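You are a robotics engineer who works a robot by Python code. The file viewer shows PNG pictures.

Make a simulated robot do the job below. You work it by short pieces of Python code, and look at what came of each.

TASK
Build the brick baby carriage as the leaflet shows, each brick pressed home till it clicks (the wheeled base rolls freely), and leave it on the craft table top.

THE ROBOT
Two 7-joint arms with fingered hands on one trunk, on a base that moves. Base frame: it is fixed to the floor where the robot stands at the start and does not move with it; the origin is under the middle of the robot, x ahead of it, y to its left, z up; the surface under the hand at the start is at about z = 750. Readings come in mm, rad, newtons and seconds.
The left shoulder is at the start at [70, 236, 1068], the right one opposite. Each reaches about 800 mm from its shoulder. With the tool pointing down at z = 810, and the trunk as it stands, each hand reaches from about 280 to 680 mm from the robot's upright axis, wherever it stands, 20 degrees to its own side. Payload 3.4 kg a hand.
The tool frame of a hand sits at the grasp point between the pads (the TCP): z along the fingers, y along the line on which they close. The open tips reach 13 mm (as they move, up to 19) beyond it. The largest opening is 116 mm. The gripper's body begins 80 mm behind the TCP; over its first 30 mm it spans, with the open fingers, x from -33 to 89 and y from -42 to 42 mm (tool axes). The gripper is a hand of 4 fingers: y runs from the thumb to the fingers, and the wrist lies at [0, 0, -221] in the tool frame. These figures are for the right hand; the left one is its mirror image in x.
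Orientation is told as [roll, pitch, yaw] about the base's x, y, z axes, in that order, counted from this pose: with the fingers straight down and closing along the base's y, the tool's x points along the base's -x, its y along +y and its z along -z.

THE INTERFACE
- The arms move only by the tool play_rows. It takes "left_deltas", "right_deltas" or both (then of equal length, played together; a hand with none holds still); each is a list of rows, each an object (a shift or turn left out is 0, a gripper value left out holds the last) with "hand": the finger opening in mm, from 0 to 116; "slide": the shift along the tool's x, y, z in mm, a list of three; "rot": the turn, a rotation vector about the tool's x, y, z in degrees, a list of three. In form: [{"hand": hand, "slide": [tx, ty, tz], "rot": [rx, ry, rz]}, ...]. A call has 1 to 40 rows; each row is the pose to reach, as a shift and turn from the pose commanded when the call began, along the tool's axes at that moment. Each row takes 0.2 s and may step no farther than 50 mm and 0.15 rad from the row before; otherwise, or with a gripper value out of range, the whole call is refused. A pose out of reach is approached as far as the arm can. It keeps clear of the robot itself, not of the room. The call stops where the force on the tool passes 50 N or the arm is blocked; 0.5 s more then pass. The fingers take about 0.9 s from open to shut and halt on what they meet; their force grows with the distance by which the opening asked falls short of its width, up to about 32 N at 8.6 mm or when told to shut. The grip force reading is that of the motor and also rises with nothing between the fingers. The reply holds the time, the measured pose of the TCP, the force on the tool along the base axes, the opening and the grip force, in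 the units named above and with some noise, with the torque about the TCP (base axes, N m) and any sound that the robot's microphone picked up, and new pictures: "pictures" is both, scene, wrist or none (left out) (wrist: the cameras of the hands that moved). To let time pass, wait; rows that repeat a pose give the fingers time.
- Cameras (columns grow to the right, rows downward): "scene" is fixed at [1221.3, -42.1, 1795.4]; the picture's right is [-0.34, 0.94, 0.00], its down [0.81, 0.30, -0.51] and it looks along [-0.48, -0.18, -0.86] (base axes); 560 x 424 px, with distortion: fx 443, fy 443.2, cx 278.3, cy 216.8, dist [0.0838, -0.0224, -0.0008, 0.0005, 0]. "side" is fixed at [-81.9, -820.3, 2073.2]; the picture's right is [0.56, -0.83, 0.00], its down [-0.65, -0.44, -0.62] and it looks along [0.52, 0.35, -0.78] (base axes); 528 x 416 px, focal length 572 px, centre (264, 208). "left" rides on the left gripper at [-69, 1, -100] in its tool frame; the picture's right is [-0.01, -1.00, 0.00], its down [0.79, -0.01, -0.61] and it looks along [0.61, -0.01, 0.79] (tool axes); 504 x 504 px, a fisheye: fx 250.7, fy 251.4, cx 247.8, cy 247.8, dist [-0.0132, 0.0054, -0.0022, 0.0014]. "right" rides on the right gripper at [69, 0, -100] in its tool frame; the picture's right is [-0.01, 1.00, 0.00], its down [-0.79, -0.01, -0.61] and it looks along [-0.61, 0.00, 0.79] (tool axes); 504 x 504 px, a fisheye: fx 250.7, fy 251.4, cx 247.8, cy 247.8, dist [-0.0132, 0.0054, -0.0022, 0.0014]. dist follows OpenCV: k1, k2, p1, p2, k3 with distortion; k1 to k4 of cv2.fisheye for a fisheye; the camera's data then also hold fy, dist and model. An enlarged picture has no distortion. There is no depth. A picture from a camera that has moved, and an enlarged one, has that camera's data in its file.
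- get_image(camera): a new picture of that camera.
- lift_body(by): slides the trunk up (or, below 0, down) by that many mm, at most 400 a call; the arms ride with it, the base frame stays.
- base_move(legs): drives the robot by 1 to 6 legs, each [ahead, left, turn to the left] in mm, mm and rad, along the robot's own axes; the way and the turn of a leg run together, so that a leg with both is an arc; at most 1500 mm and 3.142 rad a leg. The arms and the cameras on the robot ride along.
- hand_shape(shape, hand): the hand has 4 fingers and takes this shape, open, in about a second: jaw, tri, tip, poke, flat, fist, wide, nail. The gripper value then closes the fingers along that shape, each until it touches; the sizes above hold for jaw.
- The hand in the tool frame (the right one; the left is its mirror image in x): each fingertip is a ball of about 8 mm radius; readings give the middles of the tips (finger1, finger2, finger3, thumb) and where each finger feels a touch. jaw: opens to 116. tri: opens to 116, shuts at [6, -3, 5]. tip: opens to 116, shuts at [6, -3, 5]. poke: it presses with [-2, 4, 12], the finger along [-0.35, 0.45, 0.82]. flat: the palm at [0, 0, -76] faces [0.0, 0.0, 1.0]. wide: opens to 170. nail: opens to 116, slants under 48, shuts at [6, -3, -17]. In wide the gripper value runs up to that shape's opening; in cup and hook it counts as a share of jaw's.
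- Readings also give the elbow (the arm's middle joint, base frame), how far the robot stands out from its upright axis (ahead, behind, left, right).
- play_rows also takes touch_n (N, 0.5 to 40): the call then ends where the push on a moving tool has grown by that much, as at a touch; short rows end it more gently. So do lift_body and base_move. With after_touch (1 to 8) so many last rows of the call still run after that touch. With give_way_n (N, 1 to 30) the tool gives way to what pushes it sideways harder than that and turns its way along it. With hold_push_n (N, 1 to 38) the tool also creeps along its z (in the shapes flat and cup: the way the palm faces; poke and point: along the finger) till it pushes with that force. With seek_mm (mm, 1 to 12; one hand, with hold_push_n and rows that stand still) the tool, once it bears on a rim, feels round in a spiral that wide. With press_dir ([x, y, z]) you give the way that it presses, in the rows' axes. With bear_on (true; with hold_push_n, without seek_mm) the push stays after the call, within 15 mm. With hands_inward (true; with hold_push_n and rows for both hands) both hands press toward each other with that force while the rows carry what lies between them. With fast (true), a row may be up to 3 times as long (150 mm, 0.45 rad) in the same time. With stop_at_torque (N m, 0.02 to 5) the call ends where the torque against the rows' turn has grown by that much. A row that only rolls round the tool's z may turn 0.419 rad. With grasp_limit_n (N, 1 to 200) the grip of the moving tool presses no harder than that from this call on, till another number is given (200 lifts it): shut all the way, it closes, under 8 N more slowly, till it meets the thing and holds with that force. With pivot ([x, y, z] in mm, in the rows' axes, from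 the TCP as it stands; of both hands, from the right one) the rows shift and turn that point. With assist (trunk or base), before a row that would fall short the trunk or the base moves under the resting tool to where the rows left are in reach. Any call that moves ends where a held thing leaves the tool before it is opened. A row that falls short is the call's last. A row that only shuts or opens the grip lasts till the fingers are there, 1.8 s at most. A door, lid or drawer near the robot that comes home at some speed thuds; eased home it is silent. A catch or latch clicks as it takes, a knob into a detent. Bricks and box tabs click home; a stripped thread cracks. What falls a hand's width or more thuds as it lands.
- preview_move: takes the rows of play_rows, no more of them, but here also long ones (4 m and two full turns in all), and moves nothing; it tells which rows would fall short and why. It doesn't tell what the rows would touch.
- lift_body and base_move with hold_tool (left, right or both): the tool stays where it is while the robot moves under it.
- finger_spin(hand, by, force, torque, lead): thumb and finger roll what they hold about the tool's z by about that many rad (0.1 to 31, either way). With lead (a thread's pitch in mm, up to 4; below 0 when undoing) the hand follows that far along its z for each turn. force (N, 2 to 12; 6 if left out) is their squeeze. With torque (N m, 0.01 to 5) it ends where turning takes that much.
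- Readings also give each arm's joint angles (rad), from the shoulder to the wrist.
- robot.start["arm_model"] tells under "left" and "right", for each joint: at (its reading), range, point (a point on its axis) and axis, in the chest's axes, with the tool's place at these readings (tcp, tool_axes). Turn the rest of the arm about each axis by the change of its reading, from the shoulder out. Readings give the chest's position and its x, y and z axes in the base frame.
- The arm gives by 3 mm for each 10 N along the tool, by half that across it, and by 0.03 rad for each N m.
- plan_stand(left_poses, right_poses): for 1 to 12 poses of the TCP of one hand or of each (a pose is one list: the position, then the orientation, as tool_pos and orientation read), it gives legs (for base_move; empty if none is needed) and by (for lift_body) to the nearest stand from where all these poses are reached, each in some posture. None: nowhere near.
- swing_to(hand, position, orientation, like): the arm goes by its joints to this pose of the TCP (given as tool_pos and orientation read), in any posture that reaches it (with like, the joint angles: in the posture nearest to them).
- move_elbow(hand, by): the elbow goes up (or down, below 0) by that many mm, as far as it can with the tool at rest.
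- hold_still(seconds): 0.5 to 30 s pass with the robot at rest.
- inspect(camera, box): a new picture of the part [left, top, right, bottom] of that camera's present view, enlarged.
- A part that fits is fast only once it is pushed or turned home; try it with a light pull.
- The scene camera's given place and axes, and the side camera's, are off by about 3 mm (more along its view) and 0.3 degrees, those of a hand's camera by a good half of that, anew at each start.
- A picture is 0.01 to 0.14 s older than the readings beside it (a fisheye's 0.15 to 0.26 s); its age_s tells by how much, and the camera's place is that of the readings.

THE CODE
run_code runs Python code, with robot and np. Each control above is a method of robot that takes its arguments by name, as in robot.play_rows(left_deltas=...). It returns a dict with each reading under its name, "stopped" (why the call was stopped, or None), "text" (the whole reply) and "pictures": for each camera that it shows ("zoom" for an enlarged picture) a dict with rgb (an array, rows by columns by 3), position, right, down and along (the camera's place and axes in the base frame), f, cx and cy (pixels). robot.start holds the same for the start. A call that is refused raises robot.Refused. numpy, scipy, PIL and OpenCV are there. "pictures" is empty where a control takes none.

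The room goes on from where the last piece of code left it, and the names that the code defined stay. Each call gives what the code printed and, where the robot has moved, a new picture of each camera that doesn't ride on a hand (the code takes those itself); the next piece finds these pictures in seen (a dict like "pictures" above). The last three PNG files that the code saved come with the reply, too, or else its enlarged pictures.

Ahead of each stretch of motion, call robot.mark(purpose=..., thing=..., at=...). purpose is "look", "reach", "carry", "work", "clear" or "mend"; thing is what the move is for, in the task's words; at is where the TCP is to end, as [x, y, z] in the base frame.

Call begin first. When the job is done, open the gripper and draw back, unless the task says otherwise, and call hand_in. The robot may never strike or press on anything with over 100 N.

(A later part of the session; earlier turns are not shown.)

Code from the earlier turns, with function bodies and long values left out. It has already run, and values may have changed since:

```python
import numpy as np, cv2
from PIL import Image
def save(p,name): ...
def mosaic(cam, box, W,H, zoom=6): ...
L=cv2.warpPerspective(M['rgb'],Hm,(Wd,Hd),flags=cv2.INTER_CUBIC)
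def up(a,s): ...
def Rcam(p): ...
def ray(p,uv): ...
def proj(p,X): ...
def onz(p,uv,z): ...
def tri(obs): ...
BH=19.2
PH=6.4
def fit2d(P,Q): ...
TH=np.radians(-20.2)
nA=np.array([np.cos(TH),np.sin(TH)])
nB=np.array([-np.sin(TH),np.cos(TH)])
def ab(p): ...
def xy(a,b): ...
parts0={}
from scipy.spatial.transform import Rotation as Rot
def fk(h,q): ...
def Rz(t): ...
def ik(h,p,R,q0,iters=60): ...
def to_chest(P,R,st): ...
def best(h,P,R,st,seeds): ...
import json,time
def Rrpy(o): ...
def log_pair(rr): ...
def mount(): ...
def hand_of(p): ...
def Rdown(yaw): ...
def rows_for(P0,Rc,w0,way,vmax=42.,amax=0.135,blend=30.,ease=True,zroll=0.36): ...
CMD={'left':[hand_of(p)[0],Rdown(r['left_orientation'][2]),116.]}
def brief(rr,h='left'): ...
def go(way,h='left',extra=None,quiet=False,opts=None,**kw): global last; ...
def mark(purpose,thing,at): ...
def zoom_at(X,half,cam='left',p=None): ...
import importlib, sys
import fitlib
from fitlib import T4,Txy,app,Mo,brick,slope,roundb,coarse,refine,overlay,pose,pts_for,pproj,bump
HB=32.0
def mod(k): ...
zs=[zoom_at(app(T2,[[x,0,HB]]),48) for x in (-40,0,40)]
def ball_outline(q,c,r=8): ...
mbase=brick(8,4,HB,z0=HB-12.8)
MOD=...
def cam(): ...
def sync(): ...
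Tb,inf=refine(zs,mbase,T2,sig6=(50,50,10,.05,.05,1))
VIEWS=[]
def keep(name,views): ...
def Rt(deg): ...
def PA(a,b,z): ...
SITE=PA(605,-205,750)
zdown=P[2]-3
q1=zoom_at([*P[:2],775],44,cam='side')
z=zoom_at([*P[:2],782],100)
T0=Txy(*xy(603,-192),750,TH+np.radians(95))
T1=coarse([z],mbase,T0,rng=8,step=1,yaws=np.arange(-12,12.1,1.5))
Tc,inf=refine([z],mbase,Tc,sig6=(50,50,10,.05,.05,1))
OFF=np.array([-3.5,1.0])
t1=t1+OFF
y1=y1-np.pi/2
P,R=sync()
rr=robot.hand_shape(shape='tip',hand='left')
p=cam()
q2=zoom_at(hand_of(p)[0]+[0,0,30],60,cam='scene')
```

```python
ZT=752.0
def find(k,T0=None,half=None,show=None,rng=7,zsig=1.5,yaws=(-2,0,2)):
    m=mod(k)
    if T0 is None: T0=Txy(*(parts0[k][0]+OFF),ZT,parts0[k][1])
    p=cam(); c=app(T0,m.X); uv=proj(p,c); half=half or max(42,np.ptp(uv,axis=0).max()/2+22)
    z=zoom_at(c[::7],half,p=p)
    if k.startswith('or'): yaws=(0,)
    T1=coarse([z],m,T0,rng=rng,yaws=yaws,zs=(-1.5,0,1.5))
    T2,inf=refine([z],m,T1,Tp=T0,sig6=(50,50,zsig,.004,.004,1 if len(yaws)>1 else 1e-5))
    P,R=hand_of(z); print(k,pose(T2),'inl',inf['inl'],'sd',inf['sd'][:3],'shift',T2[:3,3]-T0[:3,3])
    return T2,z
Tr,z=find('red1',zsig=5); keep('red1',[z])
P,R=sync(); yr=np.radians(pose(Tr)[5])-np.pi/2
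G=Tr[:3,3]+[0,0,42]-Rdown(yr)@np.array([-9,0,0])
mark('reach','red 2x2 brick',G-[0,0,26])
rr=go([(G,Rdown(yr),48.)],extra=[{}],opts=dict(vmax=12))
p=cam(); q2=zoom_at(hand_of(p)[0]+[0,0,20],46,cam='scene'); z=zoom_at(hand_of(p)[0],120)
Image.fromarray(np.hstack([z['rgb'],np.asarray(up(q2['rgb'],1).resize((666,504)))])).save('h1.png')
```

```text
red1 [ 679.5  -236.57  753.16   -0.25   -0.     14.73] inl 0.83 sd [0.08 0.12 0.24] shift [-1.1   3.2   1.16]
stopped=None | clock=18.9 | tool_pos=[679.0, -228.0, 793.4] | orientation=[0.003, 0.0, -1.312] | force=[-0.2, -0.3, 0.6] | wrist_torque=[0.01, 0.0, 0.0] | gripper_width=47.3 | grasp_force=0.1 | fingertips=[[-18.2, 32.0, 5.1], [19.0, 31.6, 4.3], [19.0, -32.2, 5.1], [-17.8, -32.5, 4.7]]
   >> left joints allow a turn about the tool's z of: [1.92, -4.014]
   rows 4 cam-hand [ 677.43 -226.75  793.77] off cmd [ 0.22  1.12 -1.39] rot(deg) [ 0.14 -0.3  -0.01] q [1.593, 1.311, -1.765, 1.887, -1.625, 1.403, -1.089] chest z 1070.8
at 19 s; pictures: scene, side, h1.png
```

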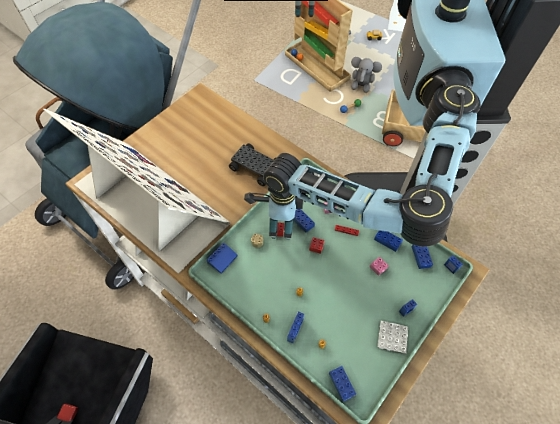

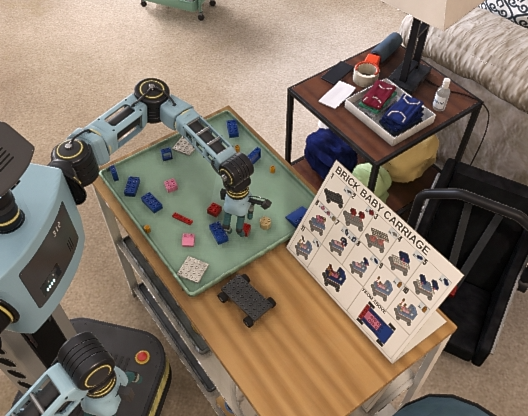

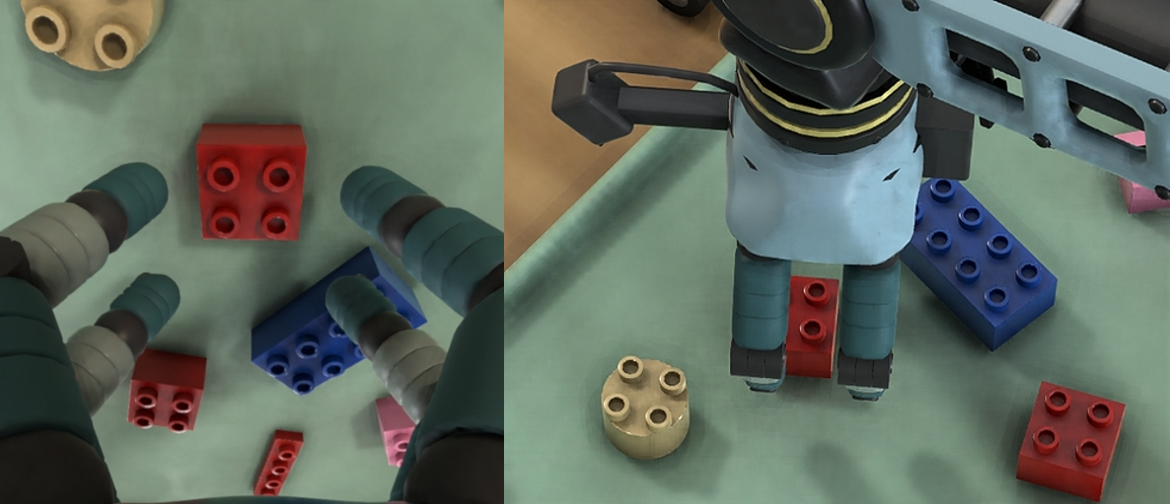

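```python
p=cam(); P,R=hand_of(p)
qs=zoom_at(P+[0,0,35],44,cam='side'); qc=zoom_at(P+[0,0,35],46,cam='scene'); z=zoom_at(P+R@[0,0,-10],200)
def finger_pts(w,sx,sy,kn=(25,-38)):
    tip=np.array([19*sx,sy*(w/2+8),5.]); k=np.array([19*sx,sy*(w/2+8+kn[0]),kn[1]]); b=np.array([19*sx,sy*30,-82.])
    return tip,k,b
im=z['rgb'].copy()
for sx in (-1,1):
    for sy in (-1,1):
        for c_,r_ in zip(finger_pts(47.5,sx,sy),(8,11,12)):
            for u in ball_outline(z,P+R@c_,r_): cv2.circle(im,(int(u[0]),int(u[1])),1,(255,255,0),-1)
Image.fromarray(np.hstack([np.asarray(up(im,1.5)),np.asarray(up(qs['rgb'],1).resize((960,756)))])).save('h1.png')
print({k:v for k,v in z.items() if k!='rgb'})
```

```text
{'position': array([ 695.7, -293.4,  893.7]), 'right': array([-0.96, -0.26, -0.  ]), 'down': array([-0.21,  0.77,  0.61]), 'along': array([-0.16,  0.59, -0.79]), 'f': 117.5, 'cx': 251.8, 'cy': 251.8, 'age_s': 0.258}
at 19 s; pictures: h1.png
```

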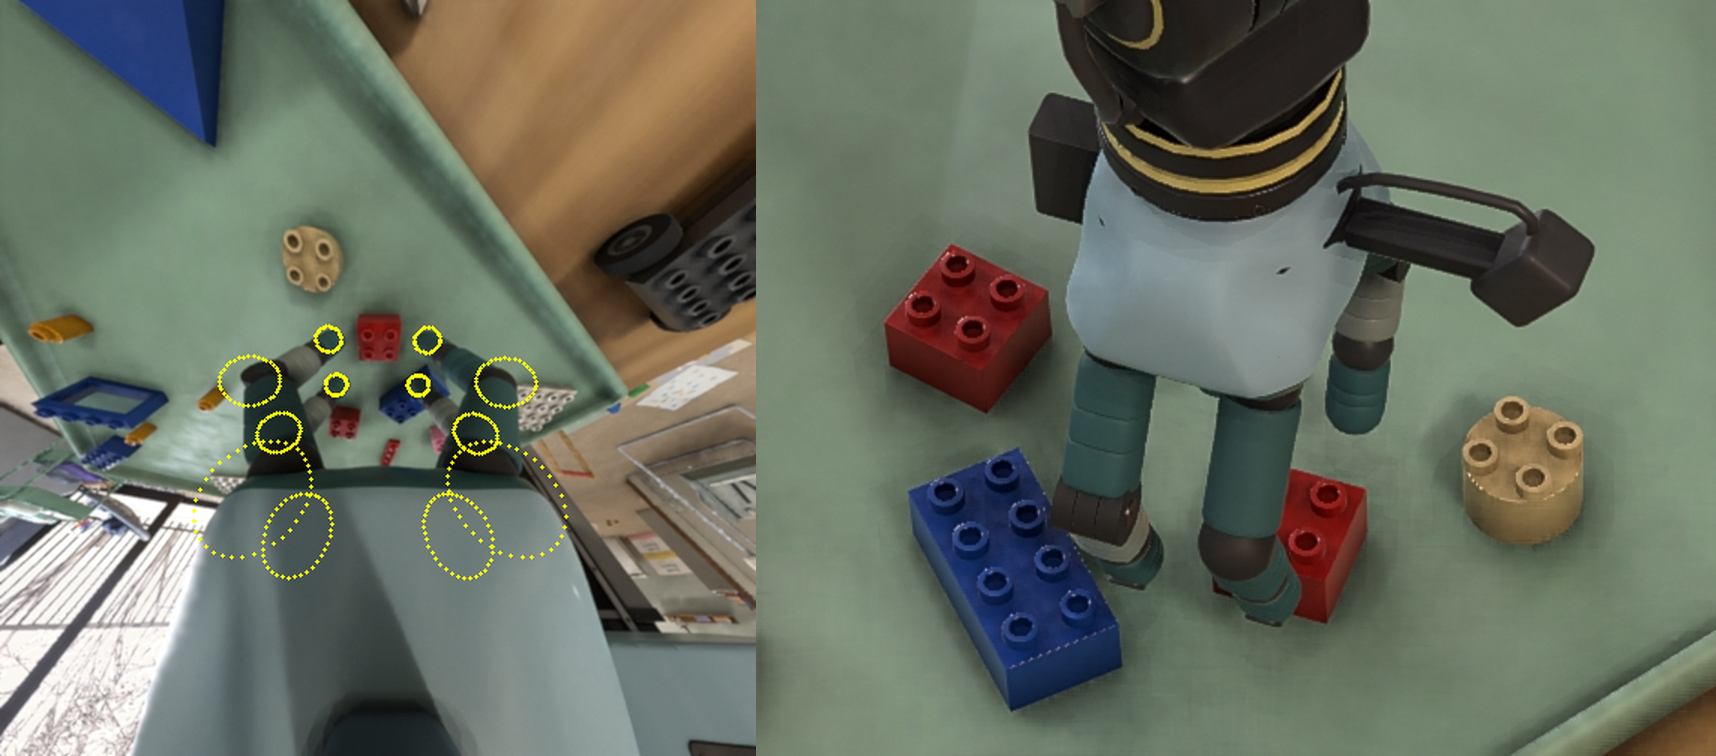

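```python
DIM={'red':(16,16,BH),'wp':(32,32,PH),'blue':(32,16,BH),'pink':(16,16,BH),'pslope':(16,16,BH),'tan':(16,None,BH),'or':(8,None,BH),'win4':(32,8,2*BH),'win2':(16,8,2*BH),'rplate':(32,8,PH),'roof':(24,32,BH),'base':(64,32,HB)}
def kind(k): return next(n for n in sorted(MOD,key=len,reverse=True) if k.startswith(n))
OFF=np.array([-4.5,3.0]); ZT=753.
LOOSE={k:Txy(*(t+OFF),ZT,th) for k,(t,th) in parts0.items() if k!='base'}
LOOSE['red1']=Txy(*Tr[:2,3],ZT,np.radians(pose(Tr)[5]))
def sdist(k,T,X):
    x=app(np.linalg.inv(T),X); hx,hy,h=DIM[kind(k)]
    dz=np.maximum(x[:,2]-h,-x[:,2])
    if hy is None: d=np.c_[np.hypot(x[:,0],x[:,1])-hx,dz]
    else: d=np.c_[np.abs(x[:,0])-hx,np.abs(x[:,1])-hy,dz]
    D=np.linalg.norm(np.maximum(d,0),axis=1)+np.minimum(d.max(1),0)
    if kind(k) in('pslope','roof'):
        n=np.array([-(BH-3.4),0,2*hx-16]); n=n/np.linalg.norm(n); D=np.maximum(D,(x-[-hx,0,3.4])@n)
    for s in mod(k).studs:
        d=np.c_[np.hypot(x[:,0]-s[0],x[:,1]-s[1])-4.8,x[:,2]-s[2]]; d[:,1]=np.maximum(d[:,1],s[2]-4-x[:,2])
        D=np.minimum(D,np.linalg.norm(np.maximum(d,0),axis=1)+np.minimum(d.max(1),0))
    return D
def rimdist(X):
    q=np.c_[X[:,:2]@nA,X[:,:2]@nB]-ab(OFF)
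    d=np.stack([np.abs(q[:,0]-497),np.abs(q[:,0]-959),np.abs(q[:,1]+75),np.abs(q[:,1]-446)]).min(0)-7
    dz=X[:,2]-769
    return np.where((d>0)&(dz>0),np.hypot(d,dz),np.maximum(d,dz))
def spheres(w,pairs=(-1,1)):
    X=[];r=[]
    for sx in pairs:
        for sy in (-1,1):
            t,k,b=finger_pts(w,sx,sy,kn=(np.interp(w,[0,48,116],[30,25,2]),np.interp(w,[0,48,116],[-34,-38,-42])))
            for s in np.linspace(0,1,8): X.append(t+(k-t)*s); r.append(8+2.5*min(1,s*1.5))
            for s in np.linspace(0.25,1,4): X.append(k+(b-k)*s); r.append(11.5)
    return np.array(X),np.array(r)
def clearance(P,R,ws,obst,rim=True,pairs=(-1,1)):
    out={}
    for w in ws:
        X,r=spheres(w,pairs); X=X@R.T+P
        for k,T in obst.items():
            if np.linalg.norm(T[:2,3]-P[:2])<150: out[k]=min(out.get(k,99),(sdist(k,T,X)-r).min())
        if rim: out['rim']=min(out.get('rim',99),(rimdist(X)-r).min())
    k=min(out,key=out.get) if out else None
    return (round(out[k],1),k) if k else (99,None)
def Ry(d): return Rot.from_euler('y',d,degrees=True).as_matrix()
def grip_pose(T,yaw,px,pt,tilt=0.):
    """hand pose for part pose T: hand yaw (deg) in the part's frame, tool x of the pinch, pinch point in the part, tilt raises the spare pair"""
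    R=T[:3,:3]@Rdown(np.radians(yaw))@Ry(tilt*(1 if px<=0 else -1))
    return app(T,pt)-R@np.array([px,0,5.]),R
P_,R_=grip_pose(np.eye(4),0,-19,[0,0,12.5],20); print('check spare pair height',(P_+R_@[19,0,5]))
for k in ['red1','red2']:
    ob={n:T for n,T in LOOSE.items() if n!=k}
    for yaw in (0,90,180,270):
        print(k,'yawT',round((pose(LOOSE[k])[5]-np.degrees(TH)+yaw+180)%360-180),[(px,tl,clearance(*grip_pose(LOOSE[k],yaw,px,[0,0,12.5],tl),(42,24),ob)) for px,tl in [(-19,0),(-19,15),(-19,25),(19,0),(0,0)]])
```

```text
check spare pair height [-35.71   0.    25.5 ]
red1 yawT 35 [(-19, 0, (np.float64(-6.2), 'blueA')), (-19, 15, (np.float64(-1.4), 'blueA')), (-19, 25, (np.float64(4.0), 'blueA')), (19, 0, (np.float64(-5.7), 'tan')), (0, 0, (np.float64(1.5), 'tan'))]
red1 yawT 125 [(-19, 0, (np.float64(-9.2), 'tan')), (-19, 15, (np.float64(-6.1), 'tan')), (-19, 25, (np.float64(-1.1), 'tan')), (19, 0, (np.float64(-6.1), 'blueA')), (0, 0, (np.float64(5.1), 'blueA'))]
red1 yawT -145 [(-19, 0, (np.float64(-5.7), 'tan')), (-19, 15, (np.float64(-1.3), 'tan')), (-19, 25, (np.float64(2.1), 'tan')), (19, 0, (np.float64(-6.2), 'blueA')), (0, 0, (np.float64(1.5), 'tan'))]
red1 yawT -55 [(-19, 0, (np.float64(-6.1), 'blueA')), (-19, 15, (np.float64(-1.3), 'blueA')), (-19, 25, (np.float64(4.0), 'blueA')), (19, 0, (np.float64(-9.2), 'tan')), (0, 0, (np.float64(5.1), 'blueA'))]
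red2 yawT 23 [(-19, 0, (np.float64(-7.1), 'blueA')), (-19, 15, (np.float64(-1.9), 'blueA')), (-19, 25, (np.float64(3.2), 'blueA')), (19, 0, (np.float64(23.3), 'blueA')), (0, 0, (np.float64(5.0), 'blueA'))]
red2 yawT 113 [(-19, 0, (np.float64(-8.8), 'blueA')), (-19, 15, (np.float64(-3.5), 'blueA')), (-19, 25, (np.float64(2.5), 'blueA')), (19, 0, (np.float64(20.6), 'blueA')), (0, 0, (np.float64(5.8), 'blueA'))]
red2 yawT -157 [(-19, 0, (np.float64(23.3), 'blueA')), (-19, 15, (np.float64(19.7), 'blueA')), (-19, 25, (np.float64(16.3), 'blueA')), (19, 0, (np.float64(-7.1), 'blueA')), (0, 0, (np.float64(5.0), 'blueA'))]
red2 yawT -67 [(-19, 0, (np.float64(20.6), 'blueA')), (-19, 15, (np.float64(16.5), 'blueA')), (-19, 25, (np.float64(13.0), 'blueA')), (19, 0, (np.float64(-8.8), 'blueA')), (0, 0, (np.float64(5.8), 'blueA'))]
at 19 s; pictures: none, as the robot has not moved
```

```python
def upright(T):
    return Txy(*T[:3,3],np.radians(pose(T)[5]))
def held(k,Tth,show=None,half=None,rng=2.5,sig=(3,3,2,.06,.1,.1),occ=()):
    """fit the held part; Tth: guess of the part in the tool frame"""
    m=mod(k); p=cam(); P,R=hand_of(p); H=T4(P,R); T0=H@Tth
    c=app(T0,m.X); half=half or max(42,np.ptp(proj(p,c),axis=0).max()/2+16); z=zoom_at(c[::5],half,p=p)
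    T1=coarse([z],m,T0,rng=rng,step=.5,yaws=(-3,0,3) if not k.startswith('or') else (0,),zs=(-1.5,0,1.5)) if rng else T0
    T2,inf=refine([z],m,T1,Tp=T0,sig6=sig,ks=(2,1.5,1.2,.9,.7,.5,.5,.4),occ=occ)
    Tn=np.linalg.inv(H)@T2
    d=np.linalg.inv(Tth)@Tn
    print('held',k,'world',pose(T2),'change in part axes',pose(d),'inl',inf['inl'],'sd',inf['sd'])
    return Tn,T2,z
Tr,z=find('red1',T0=LOOSE['red1'],zsig=4); Tr=upright(Tr); P,R=sync()
G,RG=grip_pose(Tr,-90,0,[0,0,12.5])
Tth=np.linalg.inv(T4(G,RG))@Tr
mark('reach','red 2x2 brick',G)
rr=go([(G+[0,0,12],RG,42.),(G,RG,40.)],extra=[dict(hand=15.)],opts=dict(vmax=14,blend=6),grasp_limit_n=200)
Tth,Tw,z=held('red1',Tth)
z2=zoom_at(Tw[:3,3]+[0,0,15],85)
Image.fromarray(np.hstack([overlay(z,[(mod('red'),Tw)],s=1),z2['rgb']])).save('h1.png')
```

```text
red1 [ 679.8  -235.68  752.98   -0.39    0.01   14.78] inl 0.8 sd [0.07 0.1  0.21] shift [ 0.29  0.89 -0.02]
stopped=None | clock=21.1 | tool_pos=[680.0, -237.1, 769.7] | orientation=[-0.004, -0.002, -1.312] | force=[-0.2, 0.7, 0.1] | wrist_torque=[0.05, -0.02, -0.02] | gripper_width=10.1 | grasp_force=3.3 | fingertips=[[-18.9, 5.0, 2.2], [19.3, 7.3, 2.2], [19.0, -1.8, -1.0], [-19.4, -8.1, 2.0]]
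   >> left_touch: [[-15.5, 5.8, 1.6], [17.4, 11.0, -3.2], -, [-18.4, -4.3, 1.8]] / left joints allow a turn about the tool's z of: [1.92, -4.014]
   rows 4 cam-hand [ 679.81 -236.46  770.73] off cmd [ 0.01 -0.78  0.25] rot(deg) [-0.03  0.19  0.01] q [1.546, 1.269, -1.778, 1.827, -1.635, 1.344, -1.101] chest z 1070.7
held red1 world [ 682.81 -231.68  751.21   -1.76   -2.22    9.59] change in part axes [ 4.19  3.85 -2.02 -1.77 -2.41 -5.19] inl 0.26 sd [0.27 0.44 0.46 0.53 0.66 0.35]
at 21 s; pictures: scene, side, h1.png
```

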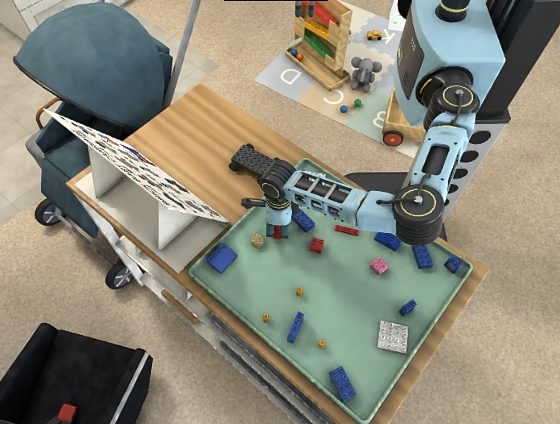

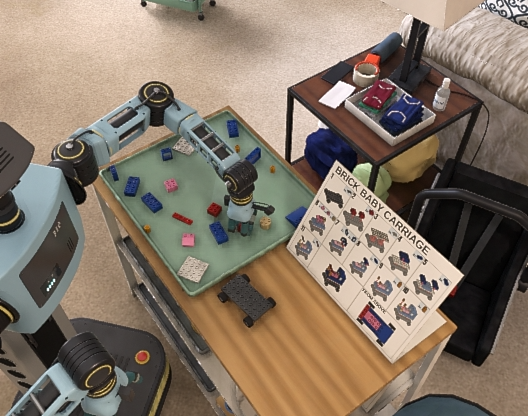

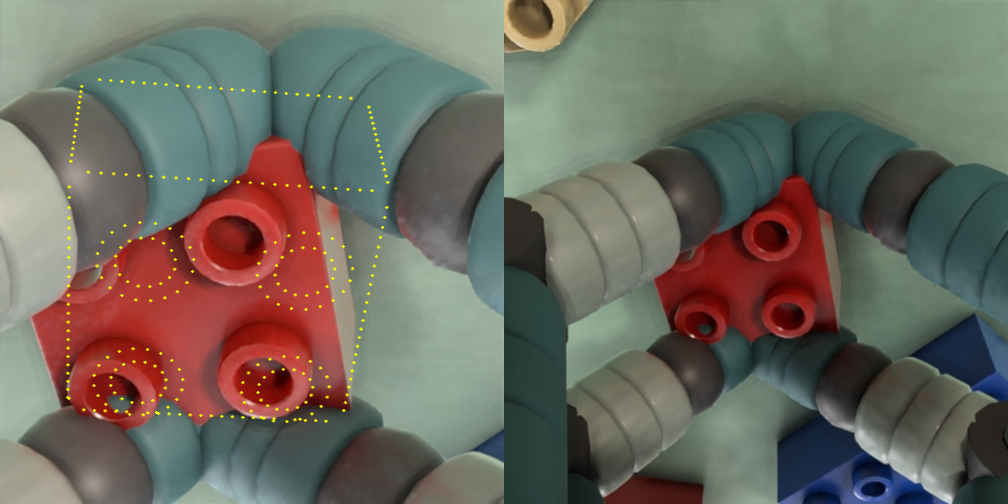

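```python
from scipy.optimize import least_squares
def pnp(z,Xs,uvs,T0):
    f=lambda d:(pproj(z,app(bump(T0,d),Xs))[0]-uvs).ravel()
    s=least_squares(f,np.zeros(6),x_scale=[1,1,1,.03,.03,.03]); return bump(T0,s.x),np.abs(s.fun).max()
T0=Tr
uv0=pproj(z,app(T0,mod('red').studs))[0]; print(uv0)
order=[np.argmin(np.linalg.norm(uv0-np.array(q),axis=1)) for q in [(150,240),(330,240),(330,390),(150,390)]]
Xs=np.array(mod('red').studs)[order]
Tp,e=pnp(z,Xs,np.array([(78,262),(236,238),(264,383),(109,398)]),T0); print(pose(Tp),e)
Tp,inf=refine([z],mod('red'),Tp,sig6=(9,9,9,.3,.3,.3)); print(pose(Tp),inf)
P,R=hand_of(z); print('centre in tool',R.T@(app(Tp,[0,0,9.6])-P))
qs=zoom_at(P,44,cam='side'); qc=zoom_at(P,46,cam='scene')
Image.fromarray(np.hstack([overlay(z,[(mod('red'),Tp)],s=1),np.asarray(up(qs['rgb'][100:316,130:400],1).resize((630,504))),np.asarray(up(qc['rgb'][100:324,140:420],1).resize((630,504)))])).save('h2.png')
```

```text
[[332.19 243.13]
 [323.84 370.88]
 [166.96 242.18]
 [171.67 370.16]]
[ 684.83 -229.4   754.61   10.51    1.41   24.91] 1.9657939391697425
[ 685.68 -233.61  756.37    3.58    3.51   26.04] {'n': 314, 'inl': 0.47, 'sd': array([0.16, 0.32, 0.3 , 0.43, 0.38, 0.24])}
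centre in tool [0.78 7.11 4.77]
at 21 s; pictures: h2.png
```

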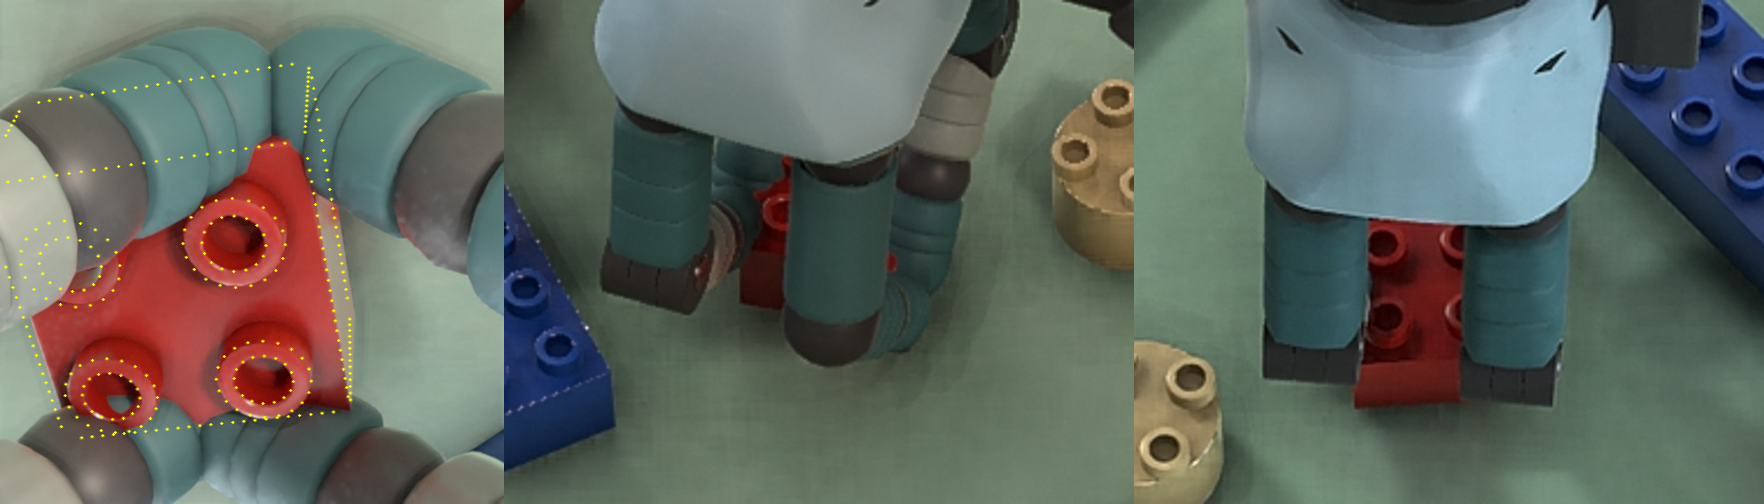

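```python
mark('mend','red 2x2 brick',CMD['left'][0])
rr=robot.play_rows(left_deltas=[dict(hand=w) for w in (20,28,38,48,56)]); last=rr; brief(rr); CMD['left'][2]=56.
Tr,z=find('red1',T0=Txy(*Tp[:2,3],ZT,np.radians(20)),zsig=4,rng=9,yaws=np.arange(-15,16,3))
z2=zoom_at(Tr[:3,3]+[0,0,15],110)
Image.fromarray(np.hstack([overlay(z,[(mod('red'),Tr)],s=1),z2['rgb']])).save('h1.png')
P,R=hand_of(z); print('in tool',R.T@(app(Tr,[0,0,12.5])-P))
```

```text
stopped=None | clock=23.5 | tool_pos=[680.4, -237.7, 770.8] | orientation=[-0.002, -0.002, -1.312] | force=[-0.1, -0.3, 1.3] | wrist_torque=[0.0, 0.0, -0.03] | gripper_width=55.7 | grasp_force=0.0 | fingertips=[[-18.6, 34.2, 4.2], [18.7, 36.7, 4.9], [19.1, -36.8, 5.2], [-18.4, -35.9, 4.9]]
   >> left_mean force: [-0.41, 0.05, 3.14] / left_touch: [[-16.1, 36.3, -0.5], [15.6, 39.2, -0.3], -, -] / right_mean force: [-0.06, -0.15, -0.11] / left joints allow a turn about the tool's z of: [1.92, -4.014]
red1 [ 695.07 -228.1   752.49   -0.07    0.02    9.39] inl 0.17 sd [0.12 0.34 0.45] shift [ 9.39  5.52 -0.51]
in tool [ 3.96 17.24  6.22]
at 27 s; pictures: scene, side, h1.png
```

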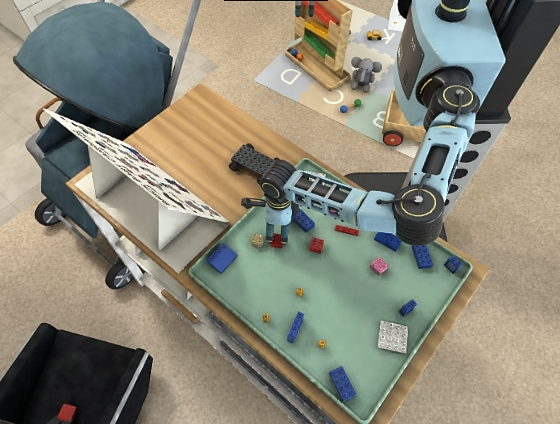

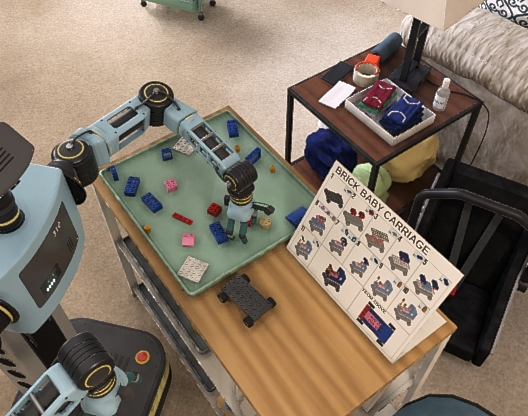

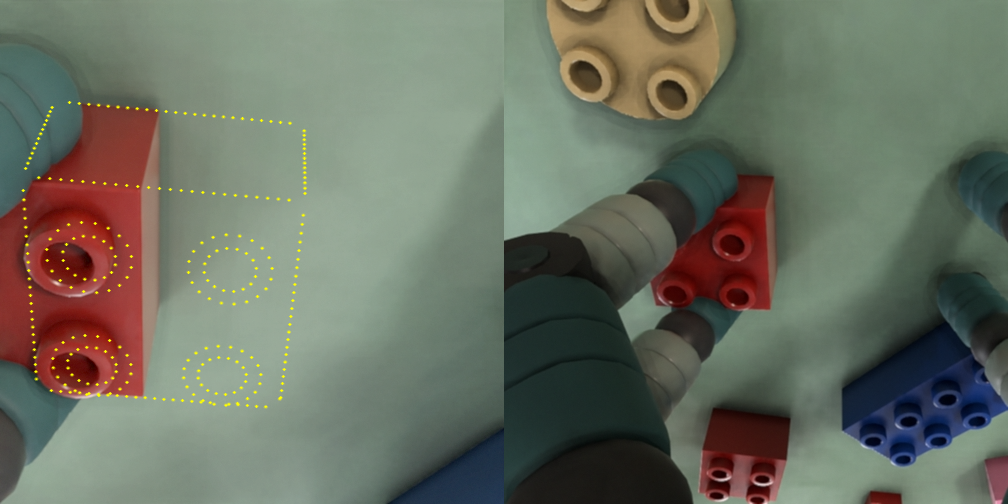

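```python
Tr,z=find('red1',T0=bump(Tr,np.r_[Tr[:3,0]*16,0,0,0]),zsig=4,rng=4,yaws=np.arange(-6,10,3))
P,R=sync(); print('in tool',R.T@(app(Tr,[0,0,12.5])-P))
mark('mend','red 2x2 brick',P+[0,0,10])
rr=go([(P+[0,0,10],R,None)],opts=dict(vmax=2.5,ease=False))
P,R=hand_of(cam())
z=zoom_at(Tr[:3,3]+[0,0,15],60); qc=zoom_at(Tr[:3,3]+[3,0,10],46,cam='scene'); qs=zoom_at(Tr[:3,3]+[3,0,10],44,cam='side')
Image.fromarray(np.hstack([z['rgb'],np.asarray(up(qs['rgb'][100:316,130:400],1).resize((630,504))),np.asarray(up(qc['rgb'][100:324,140:420],1).resize((630,504)))])).save('h2.png')
```

```text
red1 [ 712.78 -224.86  753.33   -0.17   -0.11   10.94] inl 0.56 sd [0.05 0.26 0.31] shift [1.93 0.62 0.85]
in tool [ 2.62 35.18  5.32]
stopped=None | clock=31.8 | tool_pos=[680.6, -238.3, 779.2] | orientation=[-0.004, -0.002, -1.312] | force=[0.1, 0.1, 0.2] | wrist_torque=[0.0, 0.01, 0.0] | gripper_width=56.0 | grasp_force=0.1 | fingertips=[[-19.4, 36.0, 5.1], [19.2, 36.1, 5.0], [19.1, -36.8, 5.2], [-18.4, -35.9, 4.9]]
   >> left_touch: [[-15.3, 37.0, 2.4], [16.4, 39.9, 1.9], -, -] / left joints allow a turn about the tool's z of: [1.92, -4.014]
   rows 4 cam-hand [ 678.82 -236.9   780.9 ] off cmd [-0.6  -0.56 -0.32] rot(deg) [-0.03  0.03  0.03] q [1.559, 1.274, -1.766, 1.836, -1.627, 1.368, -1.101] chest z 1070.8
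at 32 s; pictures: scene, side, h2.png
```

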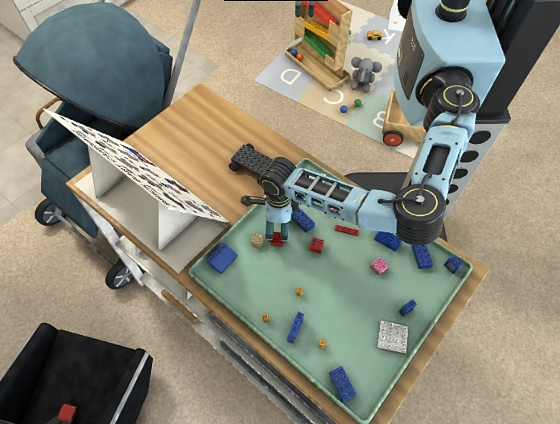

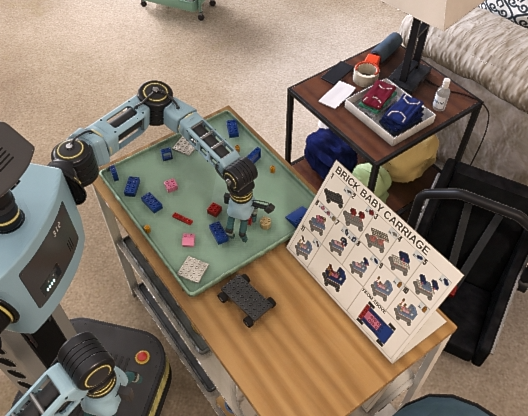

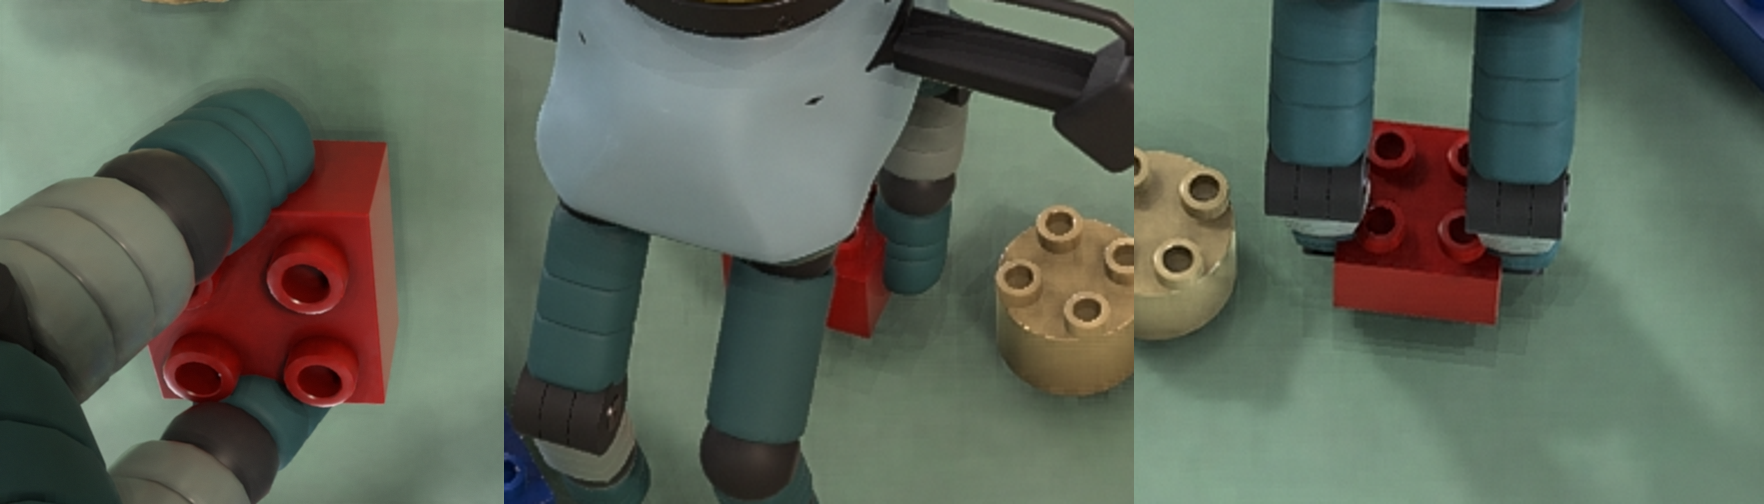

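```python
P,R=hand_of(cam())
Tth=np.linalg.inv(T4(P,R))@bump(Tr,np.r_[0,0,7,0,0,0])
Tth,Tw,z=held('red1',Tth,rng=3,sig=(3,3,3,.2,.2,.1)); print('in tool',app(Tth,[0,0,12.5]))
Tth,Tw,z=held('red1',Tth,rng=0,sig=(3,3,3,.2,.2,.1)); print('in tool',app(Tth,[0,0,12.5]))
time.sleep(2)
Tth,Tw,z1=held('red1',Tth,rng=0,sig=(3,3,3,.2,.2,.1)); print('in tool',app(Tth,[0,0,12.5]))
Image.fromarray(np.hstack([z['rgb'],overlay(z1,[(mod('red'),Tw)],s=1)])).save('h1.png')
```

```text
held red1 world [ 712.52 -226.81  763.51   -2.44    0.32   13.44] change in part axes [-0.63 -1.88  3.18 -2.27  0.42  2.5 ] inl 0.6 sd [0.06 0.25 0.26 0.32 0.22 0.16]
in tool [ 1.66 35.25  4.8 ]
held red1 world [ 712.53 -226.92  763.62   -2.55    0.3    13.43] change in part axes [-0.01 -0.11  0.11 -0.1  -0.01 -0.01] inl 0.6 sd [0.06 0.26 0.26 0.33 0.22 0.16]
in tool [ 1.58 35.24  4.69]
held red1 world [ 712.53 -226.91  763.62   -2.51    0.32   13.43] change in part axes [-0.    0.01 -0.01  0.03  0.01 -0.  ] inl 0.61 sd [0.06 0.25 0.26 0.32 0.22 0.16]
in tool [ 1.58 35.24  4.7 ]
at 32 s; pictures: h1.png
```

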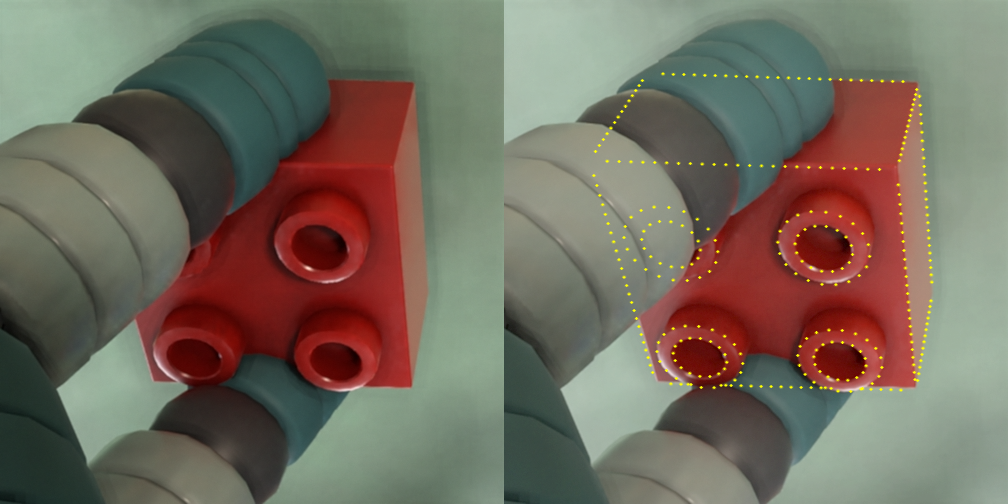

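```python
Tt,zt=find('tan',T0=LOOSE['tan'],zsig=4)
Tt,inf=refine([zt],mod('tan'),Tt,sig6=(9,9,4,.004,.004,.3))
def radial(z,T,studs):
    out=[]
    rs=np.arange(1.8,6.0,0.05); t=np.linspace(0,2*np.pi,90,endpoint=False)
    for s in studs:
        pr=[]
        for r_ in rs:
            X=np.array(s)+r_*np.c_[np.cos(t),np.sin(t),0*t]; uv,n,_=fitlib.uvn(z,X,np.c_[-np.sin(t),np.cos(t),0*t],T); pr.append(fitlib.resp(z,uv,n,1.0).mean())
        out.append(pr)
    pr=np.mean(out,0); i=[j for j in range(1,len(rs)-1) if pr[j]>pr[j-1] and pr[j]>pr[j+1]]
    return [(round(rs[j],2),round(float(pr[j]),3)) for j in i]
print(radial(zt,Tt,mod('tan').studs))
print(radial(zs[1],Tb,mbase.studs[12:20]))
print(radial(z1,Tw,[mod('red').studs[i] for i in (0,1,3)]))
Image.fromarray(np.hstack([np.asarray(up(zt['rgb'],1.5)),overlay(zt,[(mod('tan'),Tt)],s=1.5)])).save('h1.png')
```

```text
tan [ 731.14 -276.46  755.62   -0.14    0.      2.9 ] inl 0.87 sd [0.08 0.07 0.2 ] shift [ 0.59 -0.04  2.62]
[(np.float64(2.9), 0.372), (np.float64(4.7), 0.188), (np.float64(5.35), 0.053), (np.float64(5.65), 0.054)]
[(np.float64(2.9), 0.442), (np.float64(4.6), 0.146), (np.float64(5.85), 0.044)]
[(np.float64(2.05), 0.035), (np.float64(2.9), 0.359), (np.float64(4.7), 0.216), (np.float64(5.55), 0.067)]
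at 32 s; pictures: h1.png
```

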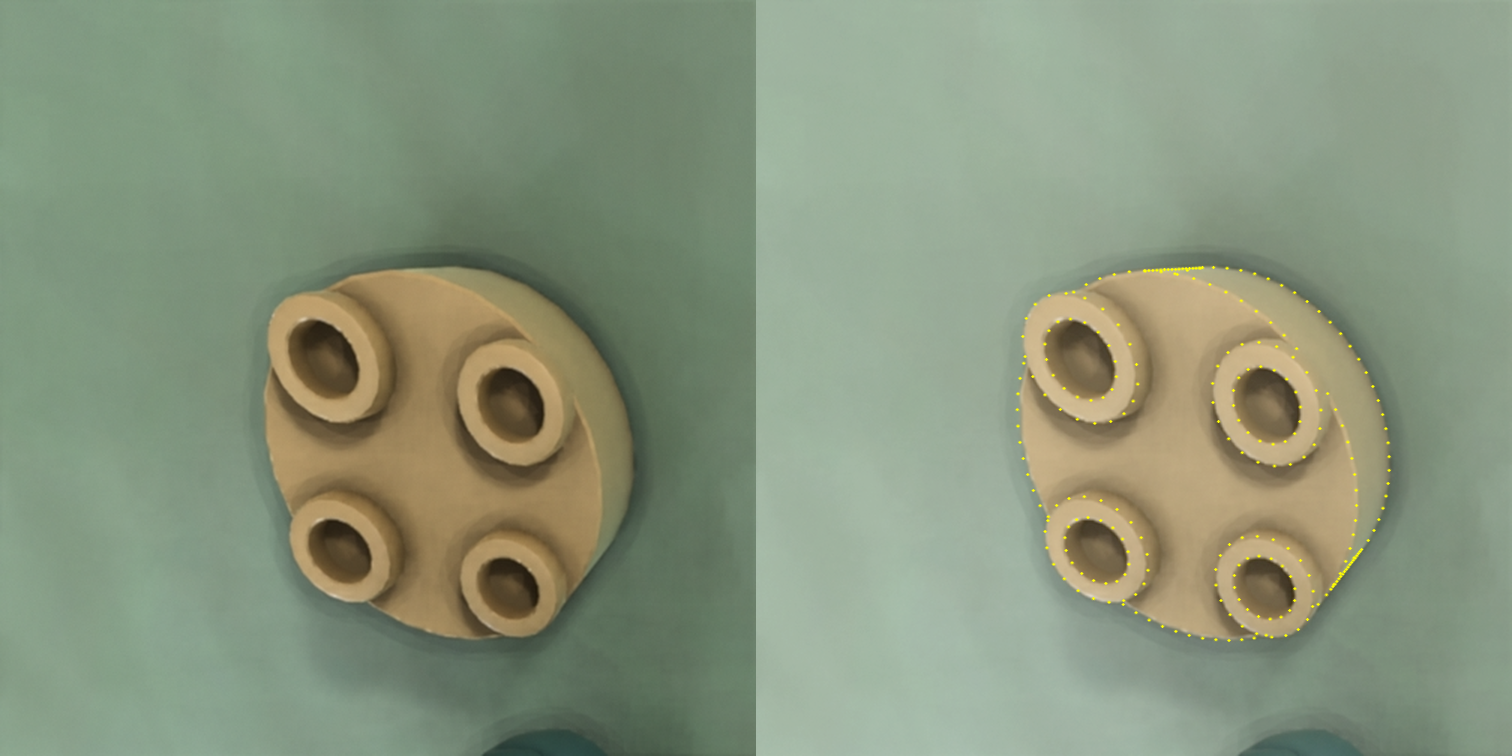

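```python
fitlib.RO=4.72; fitlib.RI=2.88
zr=[v for n,v in VIEWS if n=='red1'][-1]
Tr2,zr2=find('red2',zsig=4)
Tr1=Txy(679.5,-236.57,753.16,np.radians(14.73))
for sh in (3.2,3.5,3.8,4.1):
    row=[]
    for gap in (0.1,0.2,0.3,0.4):
        fitlib.SH=sh; fitlib.GAP=gap; s_=[]
        for vs,m,T in [([zt],roundb(2),Tt),(zr,brick(2,2,BH),Tr1),([zr2],brick(2,2,BH),Tr2),(zs,brick(8,4,HB,z0=HB-12.8),Tb)]:
            T_,inf=refine(vs,m,T,sig6=(9,9,9,.004,.004,.3)); t=0;n_=0
            for q in vs:
                X,Tn,W=pts_for(q,m,T_); uv,n,s=fitlib.uvn(q,X,Tn,T_); t+=np.sqrt(fitlib.resp(q,uv,n,1.0)).sum(); n_+=len(X)
            s_.append(round(100*t/n_,1))
        row.append(s_)
    print(sh,[[float(v) for v in r_] for r_ in row])
```

```text
red2 [ 689.46 -122.91  753.94    0.05    0.04    2.74] inl 0.81 sd [0.07 0.39 0.23] shift [-0.27  2.96  0.94]
3.2 [[42.6, 39.5, 52.3, 47.7], [43.0, 40.4, 52.1, 48.7], [43.4, 41.1, 52.4, 49.2], [43.1, 41.3, 52.6, 49.3]]
3.5 [[43.0, 41.6, 52.6, 48.6], [43.6, 42.5, 53.0, 49.4], [43.9, 43.0, 53.3, 49.7], [43.5, 43.0, 53.2, 49.3]]
3.8 [[43.6, 42.7, 53.7, 49.4], [44.2, 43.6, 54.7, 50.0], [44.4, 44.0, 55.5, 49.9], [43.8, 43.9, 56.0, 49.1]]
4.1 [[44.3, 43.8, 56.7, 50.0], [44.6, 44.4, 57.5, 50.2], [44.7, 44.7, 57.8, 49.7], [43.9, 44.4, 57.7, 48.6]]
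at 32 s; pictures: 197_zoom.png
```

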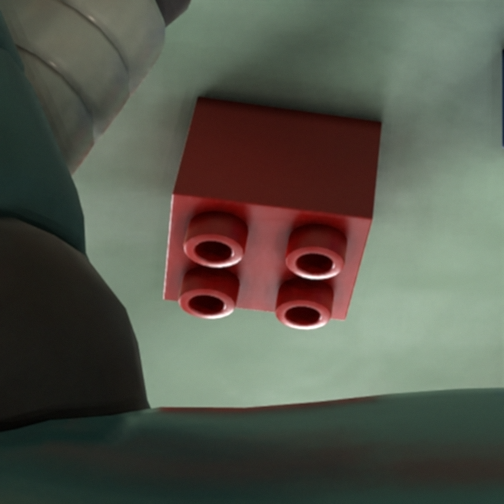

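```python
for sh in (4.1,4.4,4.7,5.0):
    row=[]
    for gap in (0.1,0.2,0.3):
        fitlib.SH=sh; fitlib.GAP=gap; s_=[]
        for vs,m,T in [([zt],roundb(2),Tt),(zr,brick(2,2,BH),Tr1),([zr2],brick(2,2,BH),Tr2),(zs,brick(8,4,HB,z0=HB-12.8),Tb)]:
            T_,inf=refine(vs,m,T,sig6=(9,9,9,.004,.004,.3)); t=0;n_=0
            for q in vs:
                X,Tn,W=pts_for(q,m,T_); uv,n,s=fitlib.uvn(q,X,Tn,T_); t+=np.sqrt(fitlib.resp(q,uv,n,1.0)).sum(); n_+=len(X)
            s_.append(round(100*t/n_,1))
        row.append(s_)
    print(sh,[[float(v) for v in r_] for r_ in row])
Image.new('RGB',(8,8)).save('none.png')
```

```text
4.1 [[44.3, 43.8, 56.7, 50.0], [44.6, 44.4, 57.5, 50.2], [44.7, 44.7, 57.8, 49.7]]
4.4 [[44.5, 44.4, 57.7, 50.0], [44.7, 44.8, 58.1, 49.8], [44.6, 44.7, 57.9, 49.0]]
4.7 [[44.3, 44.4, 56.1, 49.5], [44.4, 44.7, 55.9, 49.0], [44.1, 44.4, 55.4, 48.0]]
5.0 [[43.7, 43.7, 53.5, 48.5], [43.7, 43.6, 39.4, 47.8], [43.5, 43.2, 39.6, 47.1]]
at 32 s; pictures: none.png
```

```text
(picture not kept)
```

```python
src=open('fitlib.py').read()
src=src.replace("SH=3.4; RO=4.8; RI=3.0; GAP=0.15","SH=4.35; RO=4.72; RI=2.88; GAP=0.2")
src=src.replace("    return X,Tn,W\ndef uvn","""    if '_sph' in p and len(X):
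        Y=app(T,X); D=Y-p['position']; L=np.linalg.norm(D,axis=1); D=D/L[:,None]; c,r=p['_sph']; w=c-p['position']
        t=np.minimum(D@w.T,L[:,None]); d2=(w*w).sum(1)[None]-2*t*(D@w.T)+t*t; k=~(d2<r[None]**2).any(1)
        mo,To=p['_palm']; Toi=np.linalg.inv(To); k&=visible(app(Toi,Y),app(Toi,p['position']),mo.sol)
        X,Tn,W=X[k],Tn[k],W[k]
    return X,Tn,W
def uvn""")
open('fitlib.py','w').write(src); importlib.reload(fitlib)
from fitlib import T4,Txy,app,Mo,brick,slope,roundb,coarse,refine,overlay,pose,pts_for,pproj,bump
SH=4.35
def mk():
    global mbase,MOD
    mbase=brick(8,4,HB,z0=HB-12.8)
    MOD={'red':brick(2,2,BH),'wp':brick(4,4,PH),'blue':brick(4,2,BH),'pink':brick(2,2,BH),'pslope':slope(2,2),'tan':roundb(2),'or':roundb(1),
     'win4':brick(4,1,2*BH),'win2':brick(2,1,2*BH),'rplate':brick(4,1,PH),'roof':slope(3,4),'base':mbase}
mk()
PALM=Mo(); PALM.hull([(x,y,z_) for x in (-34,34) for y in (-44,44) for z_ in (-125,-73)])
def tipspheres(tips):
    X=[];r=[]
    for t in np.array(tips,float):
        sy=np.sign(t[1]) if abs(t[1])>1 else 1; w=2*abs(t[1])-16
        k=np.array([t[0],t[1]+sy*np.interp(w,[0,48,116],[30,25,2]),np.interp(w,[0,48,116],[-34,-38,-42])]); b=np.array([t[0],sy*30,-82.])
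        for s in np.linspace(0,1,10): X.append(t+(k-t)*s); r.append(9.+2.5*min(1,s*1.5))
        for s in np.linspace(0.2,1,5): X.append(k+(b-k)*s); r.append(13)
    return np.array(X),np.array(r)
_zoom_at=zoom_at
def zoom_at(X,half,cam='left',p=None):
    z=_zoom_at(X,half,cam=cam,p=p)
    P,R=hand_of(z if cam=='left' else robot.get_image(camera='left')['pictures']['left'])
    c,r_=tipspheres(last['left_fingertips']); z['_sph']=(c@R.T+P,r_+(0 if cam=='left' else 4)); z['_palm']=(PALM,T4(P,R))
    return z
Tth,Tw,z1=held('red1',Tth,rng=0,sig=(3,3,3,.2,.2,.1)); print('in tool',app(Tth,[0,0,12.5]))
Tth,Tw,z1=held('red1',Tth,rng=0,sig=(3,3,3,.2,.2,.1)); print('in tool',app(Tth,[0,0,12.5]), 'z axis in tool',Tth[:3,2]*100,'hand',pose(T4(*hand_of(z1))))
# leaflet check: step 3 picture (affine view fitted on base corners), draw the red bricks where I think they are
im=L[260:880,60:1800].copy()
def aff(pts3,pts2):
    A=np.linalg.lstsq(np.c_[np.array(pts3,float),np.ones(len(pts3))],np.array(pts2,float),rcond=None)[0]; return lambda X:np.c_[np.array(X,float).reshape(-1,3),np.ones(len(np.reshape(X,(-1,3))))]@A
f3=aff([(8,8,4.35),(8,56,4.35),(120,8,4.35),(8,8,4.35-0)],[(1332,439),(1247,376),(1604,345),(1332,439)])
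for (u,v) in [(24,24),(40,24),(24,40),(40,40),(88,24),(104,24),(88,40),(104,40)]:
    q=f3([(u,v,4.35)])[0]+[0,-19.2*2.42]; cv2.circle(im,(int(q[0]),int(q[1])),4,(0,255,0),-1)
Image.fromarray(np.hstack([overlay(z1,[(mod('red'),Tw)],s=1),im[80:584,1150:1740]])).save('h1.png')
```

```text
Traceback (most recent call last):
  File "code31", line 11, in <module>
    open('fitlib.py','w').write(src); importlib.reload(fitlib)
                                      ~~~~~~~~~~~~~~~~^^^^^^^^
ImportError: module fitlib not in sys.modules
at 32 s; pictures: none, as the robot has not moved
```

```python
import types
def loadlib():
    global fitlib
    fitlib=types.ModuleType('fitlib'); exec(open('fitlib.py').read(),fitlib.__dict__)
    for n in 'T4 Txy app Mo brick slope roundb coarse refine overlay pose pts_for pproj bump'.split(): globals()[n]=getattr(fitlib,n)
loadlib(); print(fitlib.SH,'_sph' in open('fitlib.py').read())
SH=4.35
def mk():
    global mbase,MOD
    mbase=brick(8,4,HB,z0=HB-12.8)
    MOD={'red':brick(2,2,BH),'wp':brick(4,4,PH),'blue':brick(4,2,BH),'pink':brick(2,2,BH),'pslope':slope(2,2),'tan':roundb(2),'or':roundb(1),
     'win4':brick(4,1,2*BH),'win2':brick(2,1,2*BH),'rplate':brick(4,1,PH),'roof':slope(3,4),'base':mbase}
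mk()
PALM=Mo(); PALM.hull([(x,y,z_) for x in (-34,34) for y in (-44,44) for z_ in (-125,-73)])
def tipspheres(tips):
    X=[];r=[]
    for t,sy in zip(np.array(tips,float),(1,1,-1,-1)):
        w=2*sy*t[1]-16
        k=np.array([t[0],t[1]+sy*np.interp(w,[0,48,116],[30,25,2]),np.interp(w,[0,48,116],[-34,-38,-42])]); b=np.array([t[0],sy*30,-82.])
        for s in np.linspace(0,1,10): X.append(t+(k-t)*s); r.append(9.+2.5*min(1,s*1.5))
        for s in np.linspace(0.2,1,5): X.append(k+(b-k)*s); r.append(13)
    return np.array(X),np.array(r)
def zoom_at(X,half,cam='left',p=None):
    p=p or robot.get_image(camera=cam)['pictures'][cam]; uv=proj(p,X); uv=(uv.min(0)+uv.max(0))/2; H,W=p['rgb'].shape[:2]
    hw=half; hh=half*H/W
    u=np.clip(uv[0],hw,W-hw); v=np.clip(uv[1],hh,H-hh)
    z=robot.inspect(camera=cam,box=[int(round(u-hw)),int(round(v-hh)),int(round(u+hw)),int(round(v+hh))])['pictures']['zoom']
    z=dict(z); P,R=hand_of(z if cam=='left' else robot.get_image(camera='left')['pictures']['left'])
    c,r_=tipspheres(last['left_fingertips']); z['_sph']=(c@R.T+P,r_+(0 if cam=='left' else 4)); z['_palm']=(PALM,T4(P,R))
    return z
Tth,Tw,z1=held('red1',Tth,rng=0,sig=(3,3,3,.2,.2,.1)); print('in tool',app(Tth,[0,0,12.5]))
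Tth,Tw,z1=held('red1',Tth,rng=0,sig=(3,3,3,.2,.2,.1)); print('in tool',app(Tth,[0,0,12.5]), 'z axis in tool',Tth[:3,2]*100,'hand',pose(T4(*hand_of(z1))))
im=L[260:880,60:1800].copy()
o=np.array([1332,439.]); eu=(np.array([1604,345.])-o)/112; ev=(np.array([1247,376.])-o)/48
for (u,v) in [(24,24),(40,24),(24,40),(40,40),(88,24),(104,24),(88,40),(104,40)]:
    q=o+eu*(u-8)+ev*(v-8)+[0,-19.2*2.5]; cv2.circle(im,(int(q[0]),int(q[1])),4,(0,255,0),-1)
Image.fromarray(np.hstack([overlay(z1,[(mod('red'),Tw)],s=1),im[80:584,1150:1740]])).save('h1.png')
```

```text
4.35 True
held red1 world [ 712.54 -226.13  762.4    -1.28    0.25   13.56] change in part axes [ 0.2   0.81 -1.19  1.24 -0.07  0.14] inl 0.9 sd [0.06 0.26 0.26 0.34 0.21 0.16]
in tool [ 2.07 35.43  5.91]
held red1 world [ 712.53 -226.1   762.37   -1.23    0.24   13.57] change in part axes [ 0.    0.03 -0.03  0.04 -0.01  0.01] inl 0.89 sd [0.06 0.25 0.26 0.34 0.2  0.16]
in tool [ 2.09 35.43  5.94] z axis in tool [  2.14   0.19 -99.98] hand [ 678.82 -236.9   780.9  -179.84    0.    104.83]
at 32 s; pictures: h1.png
```

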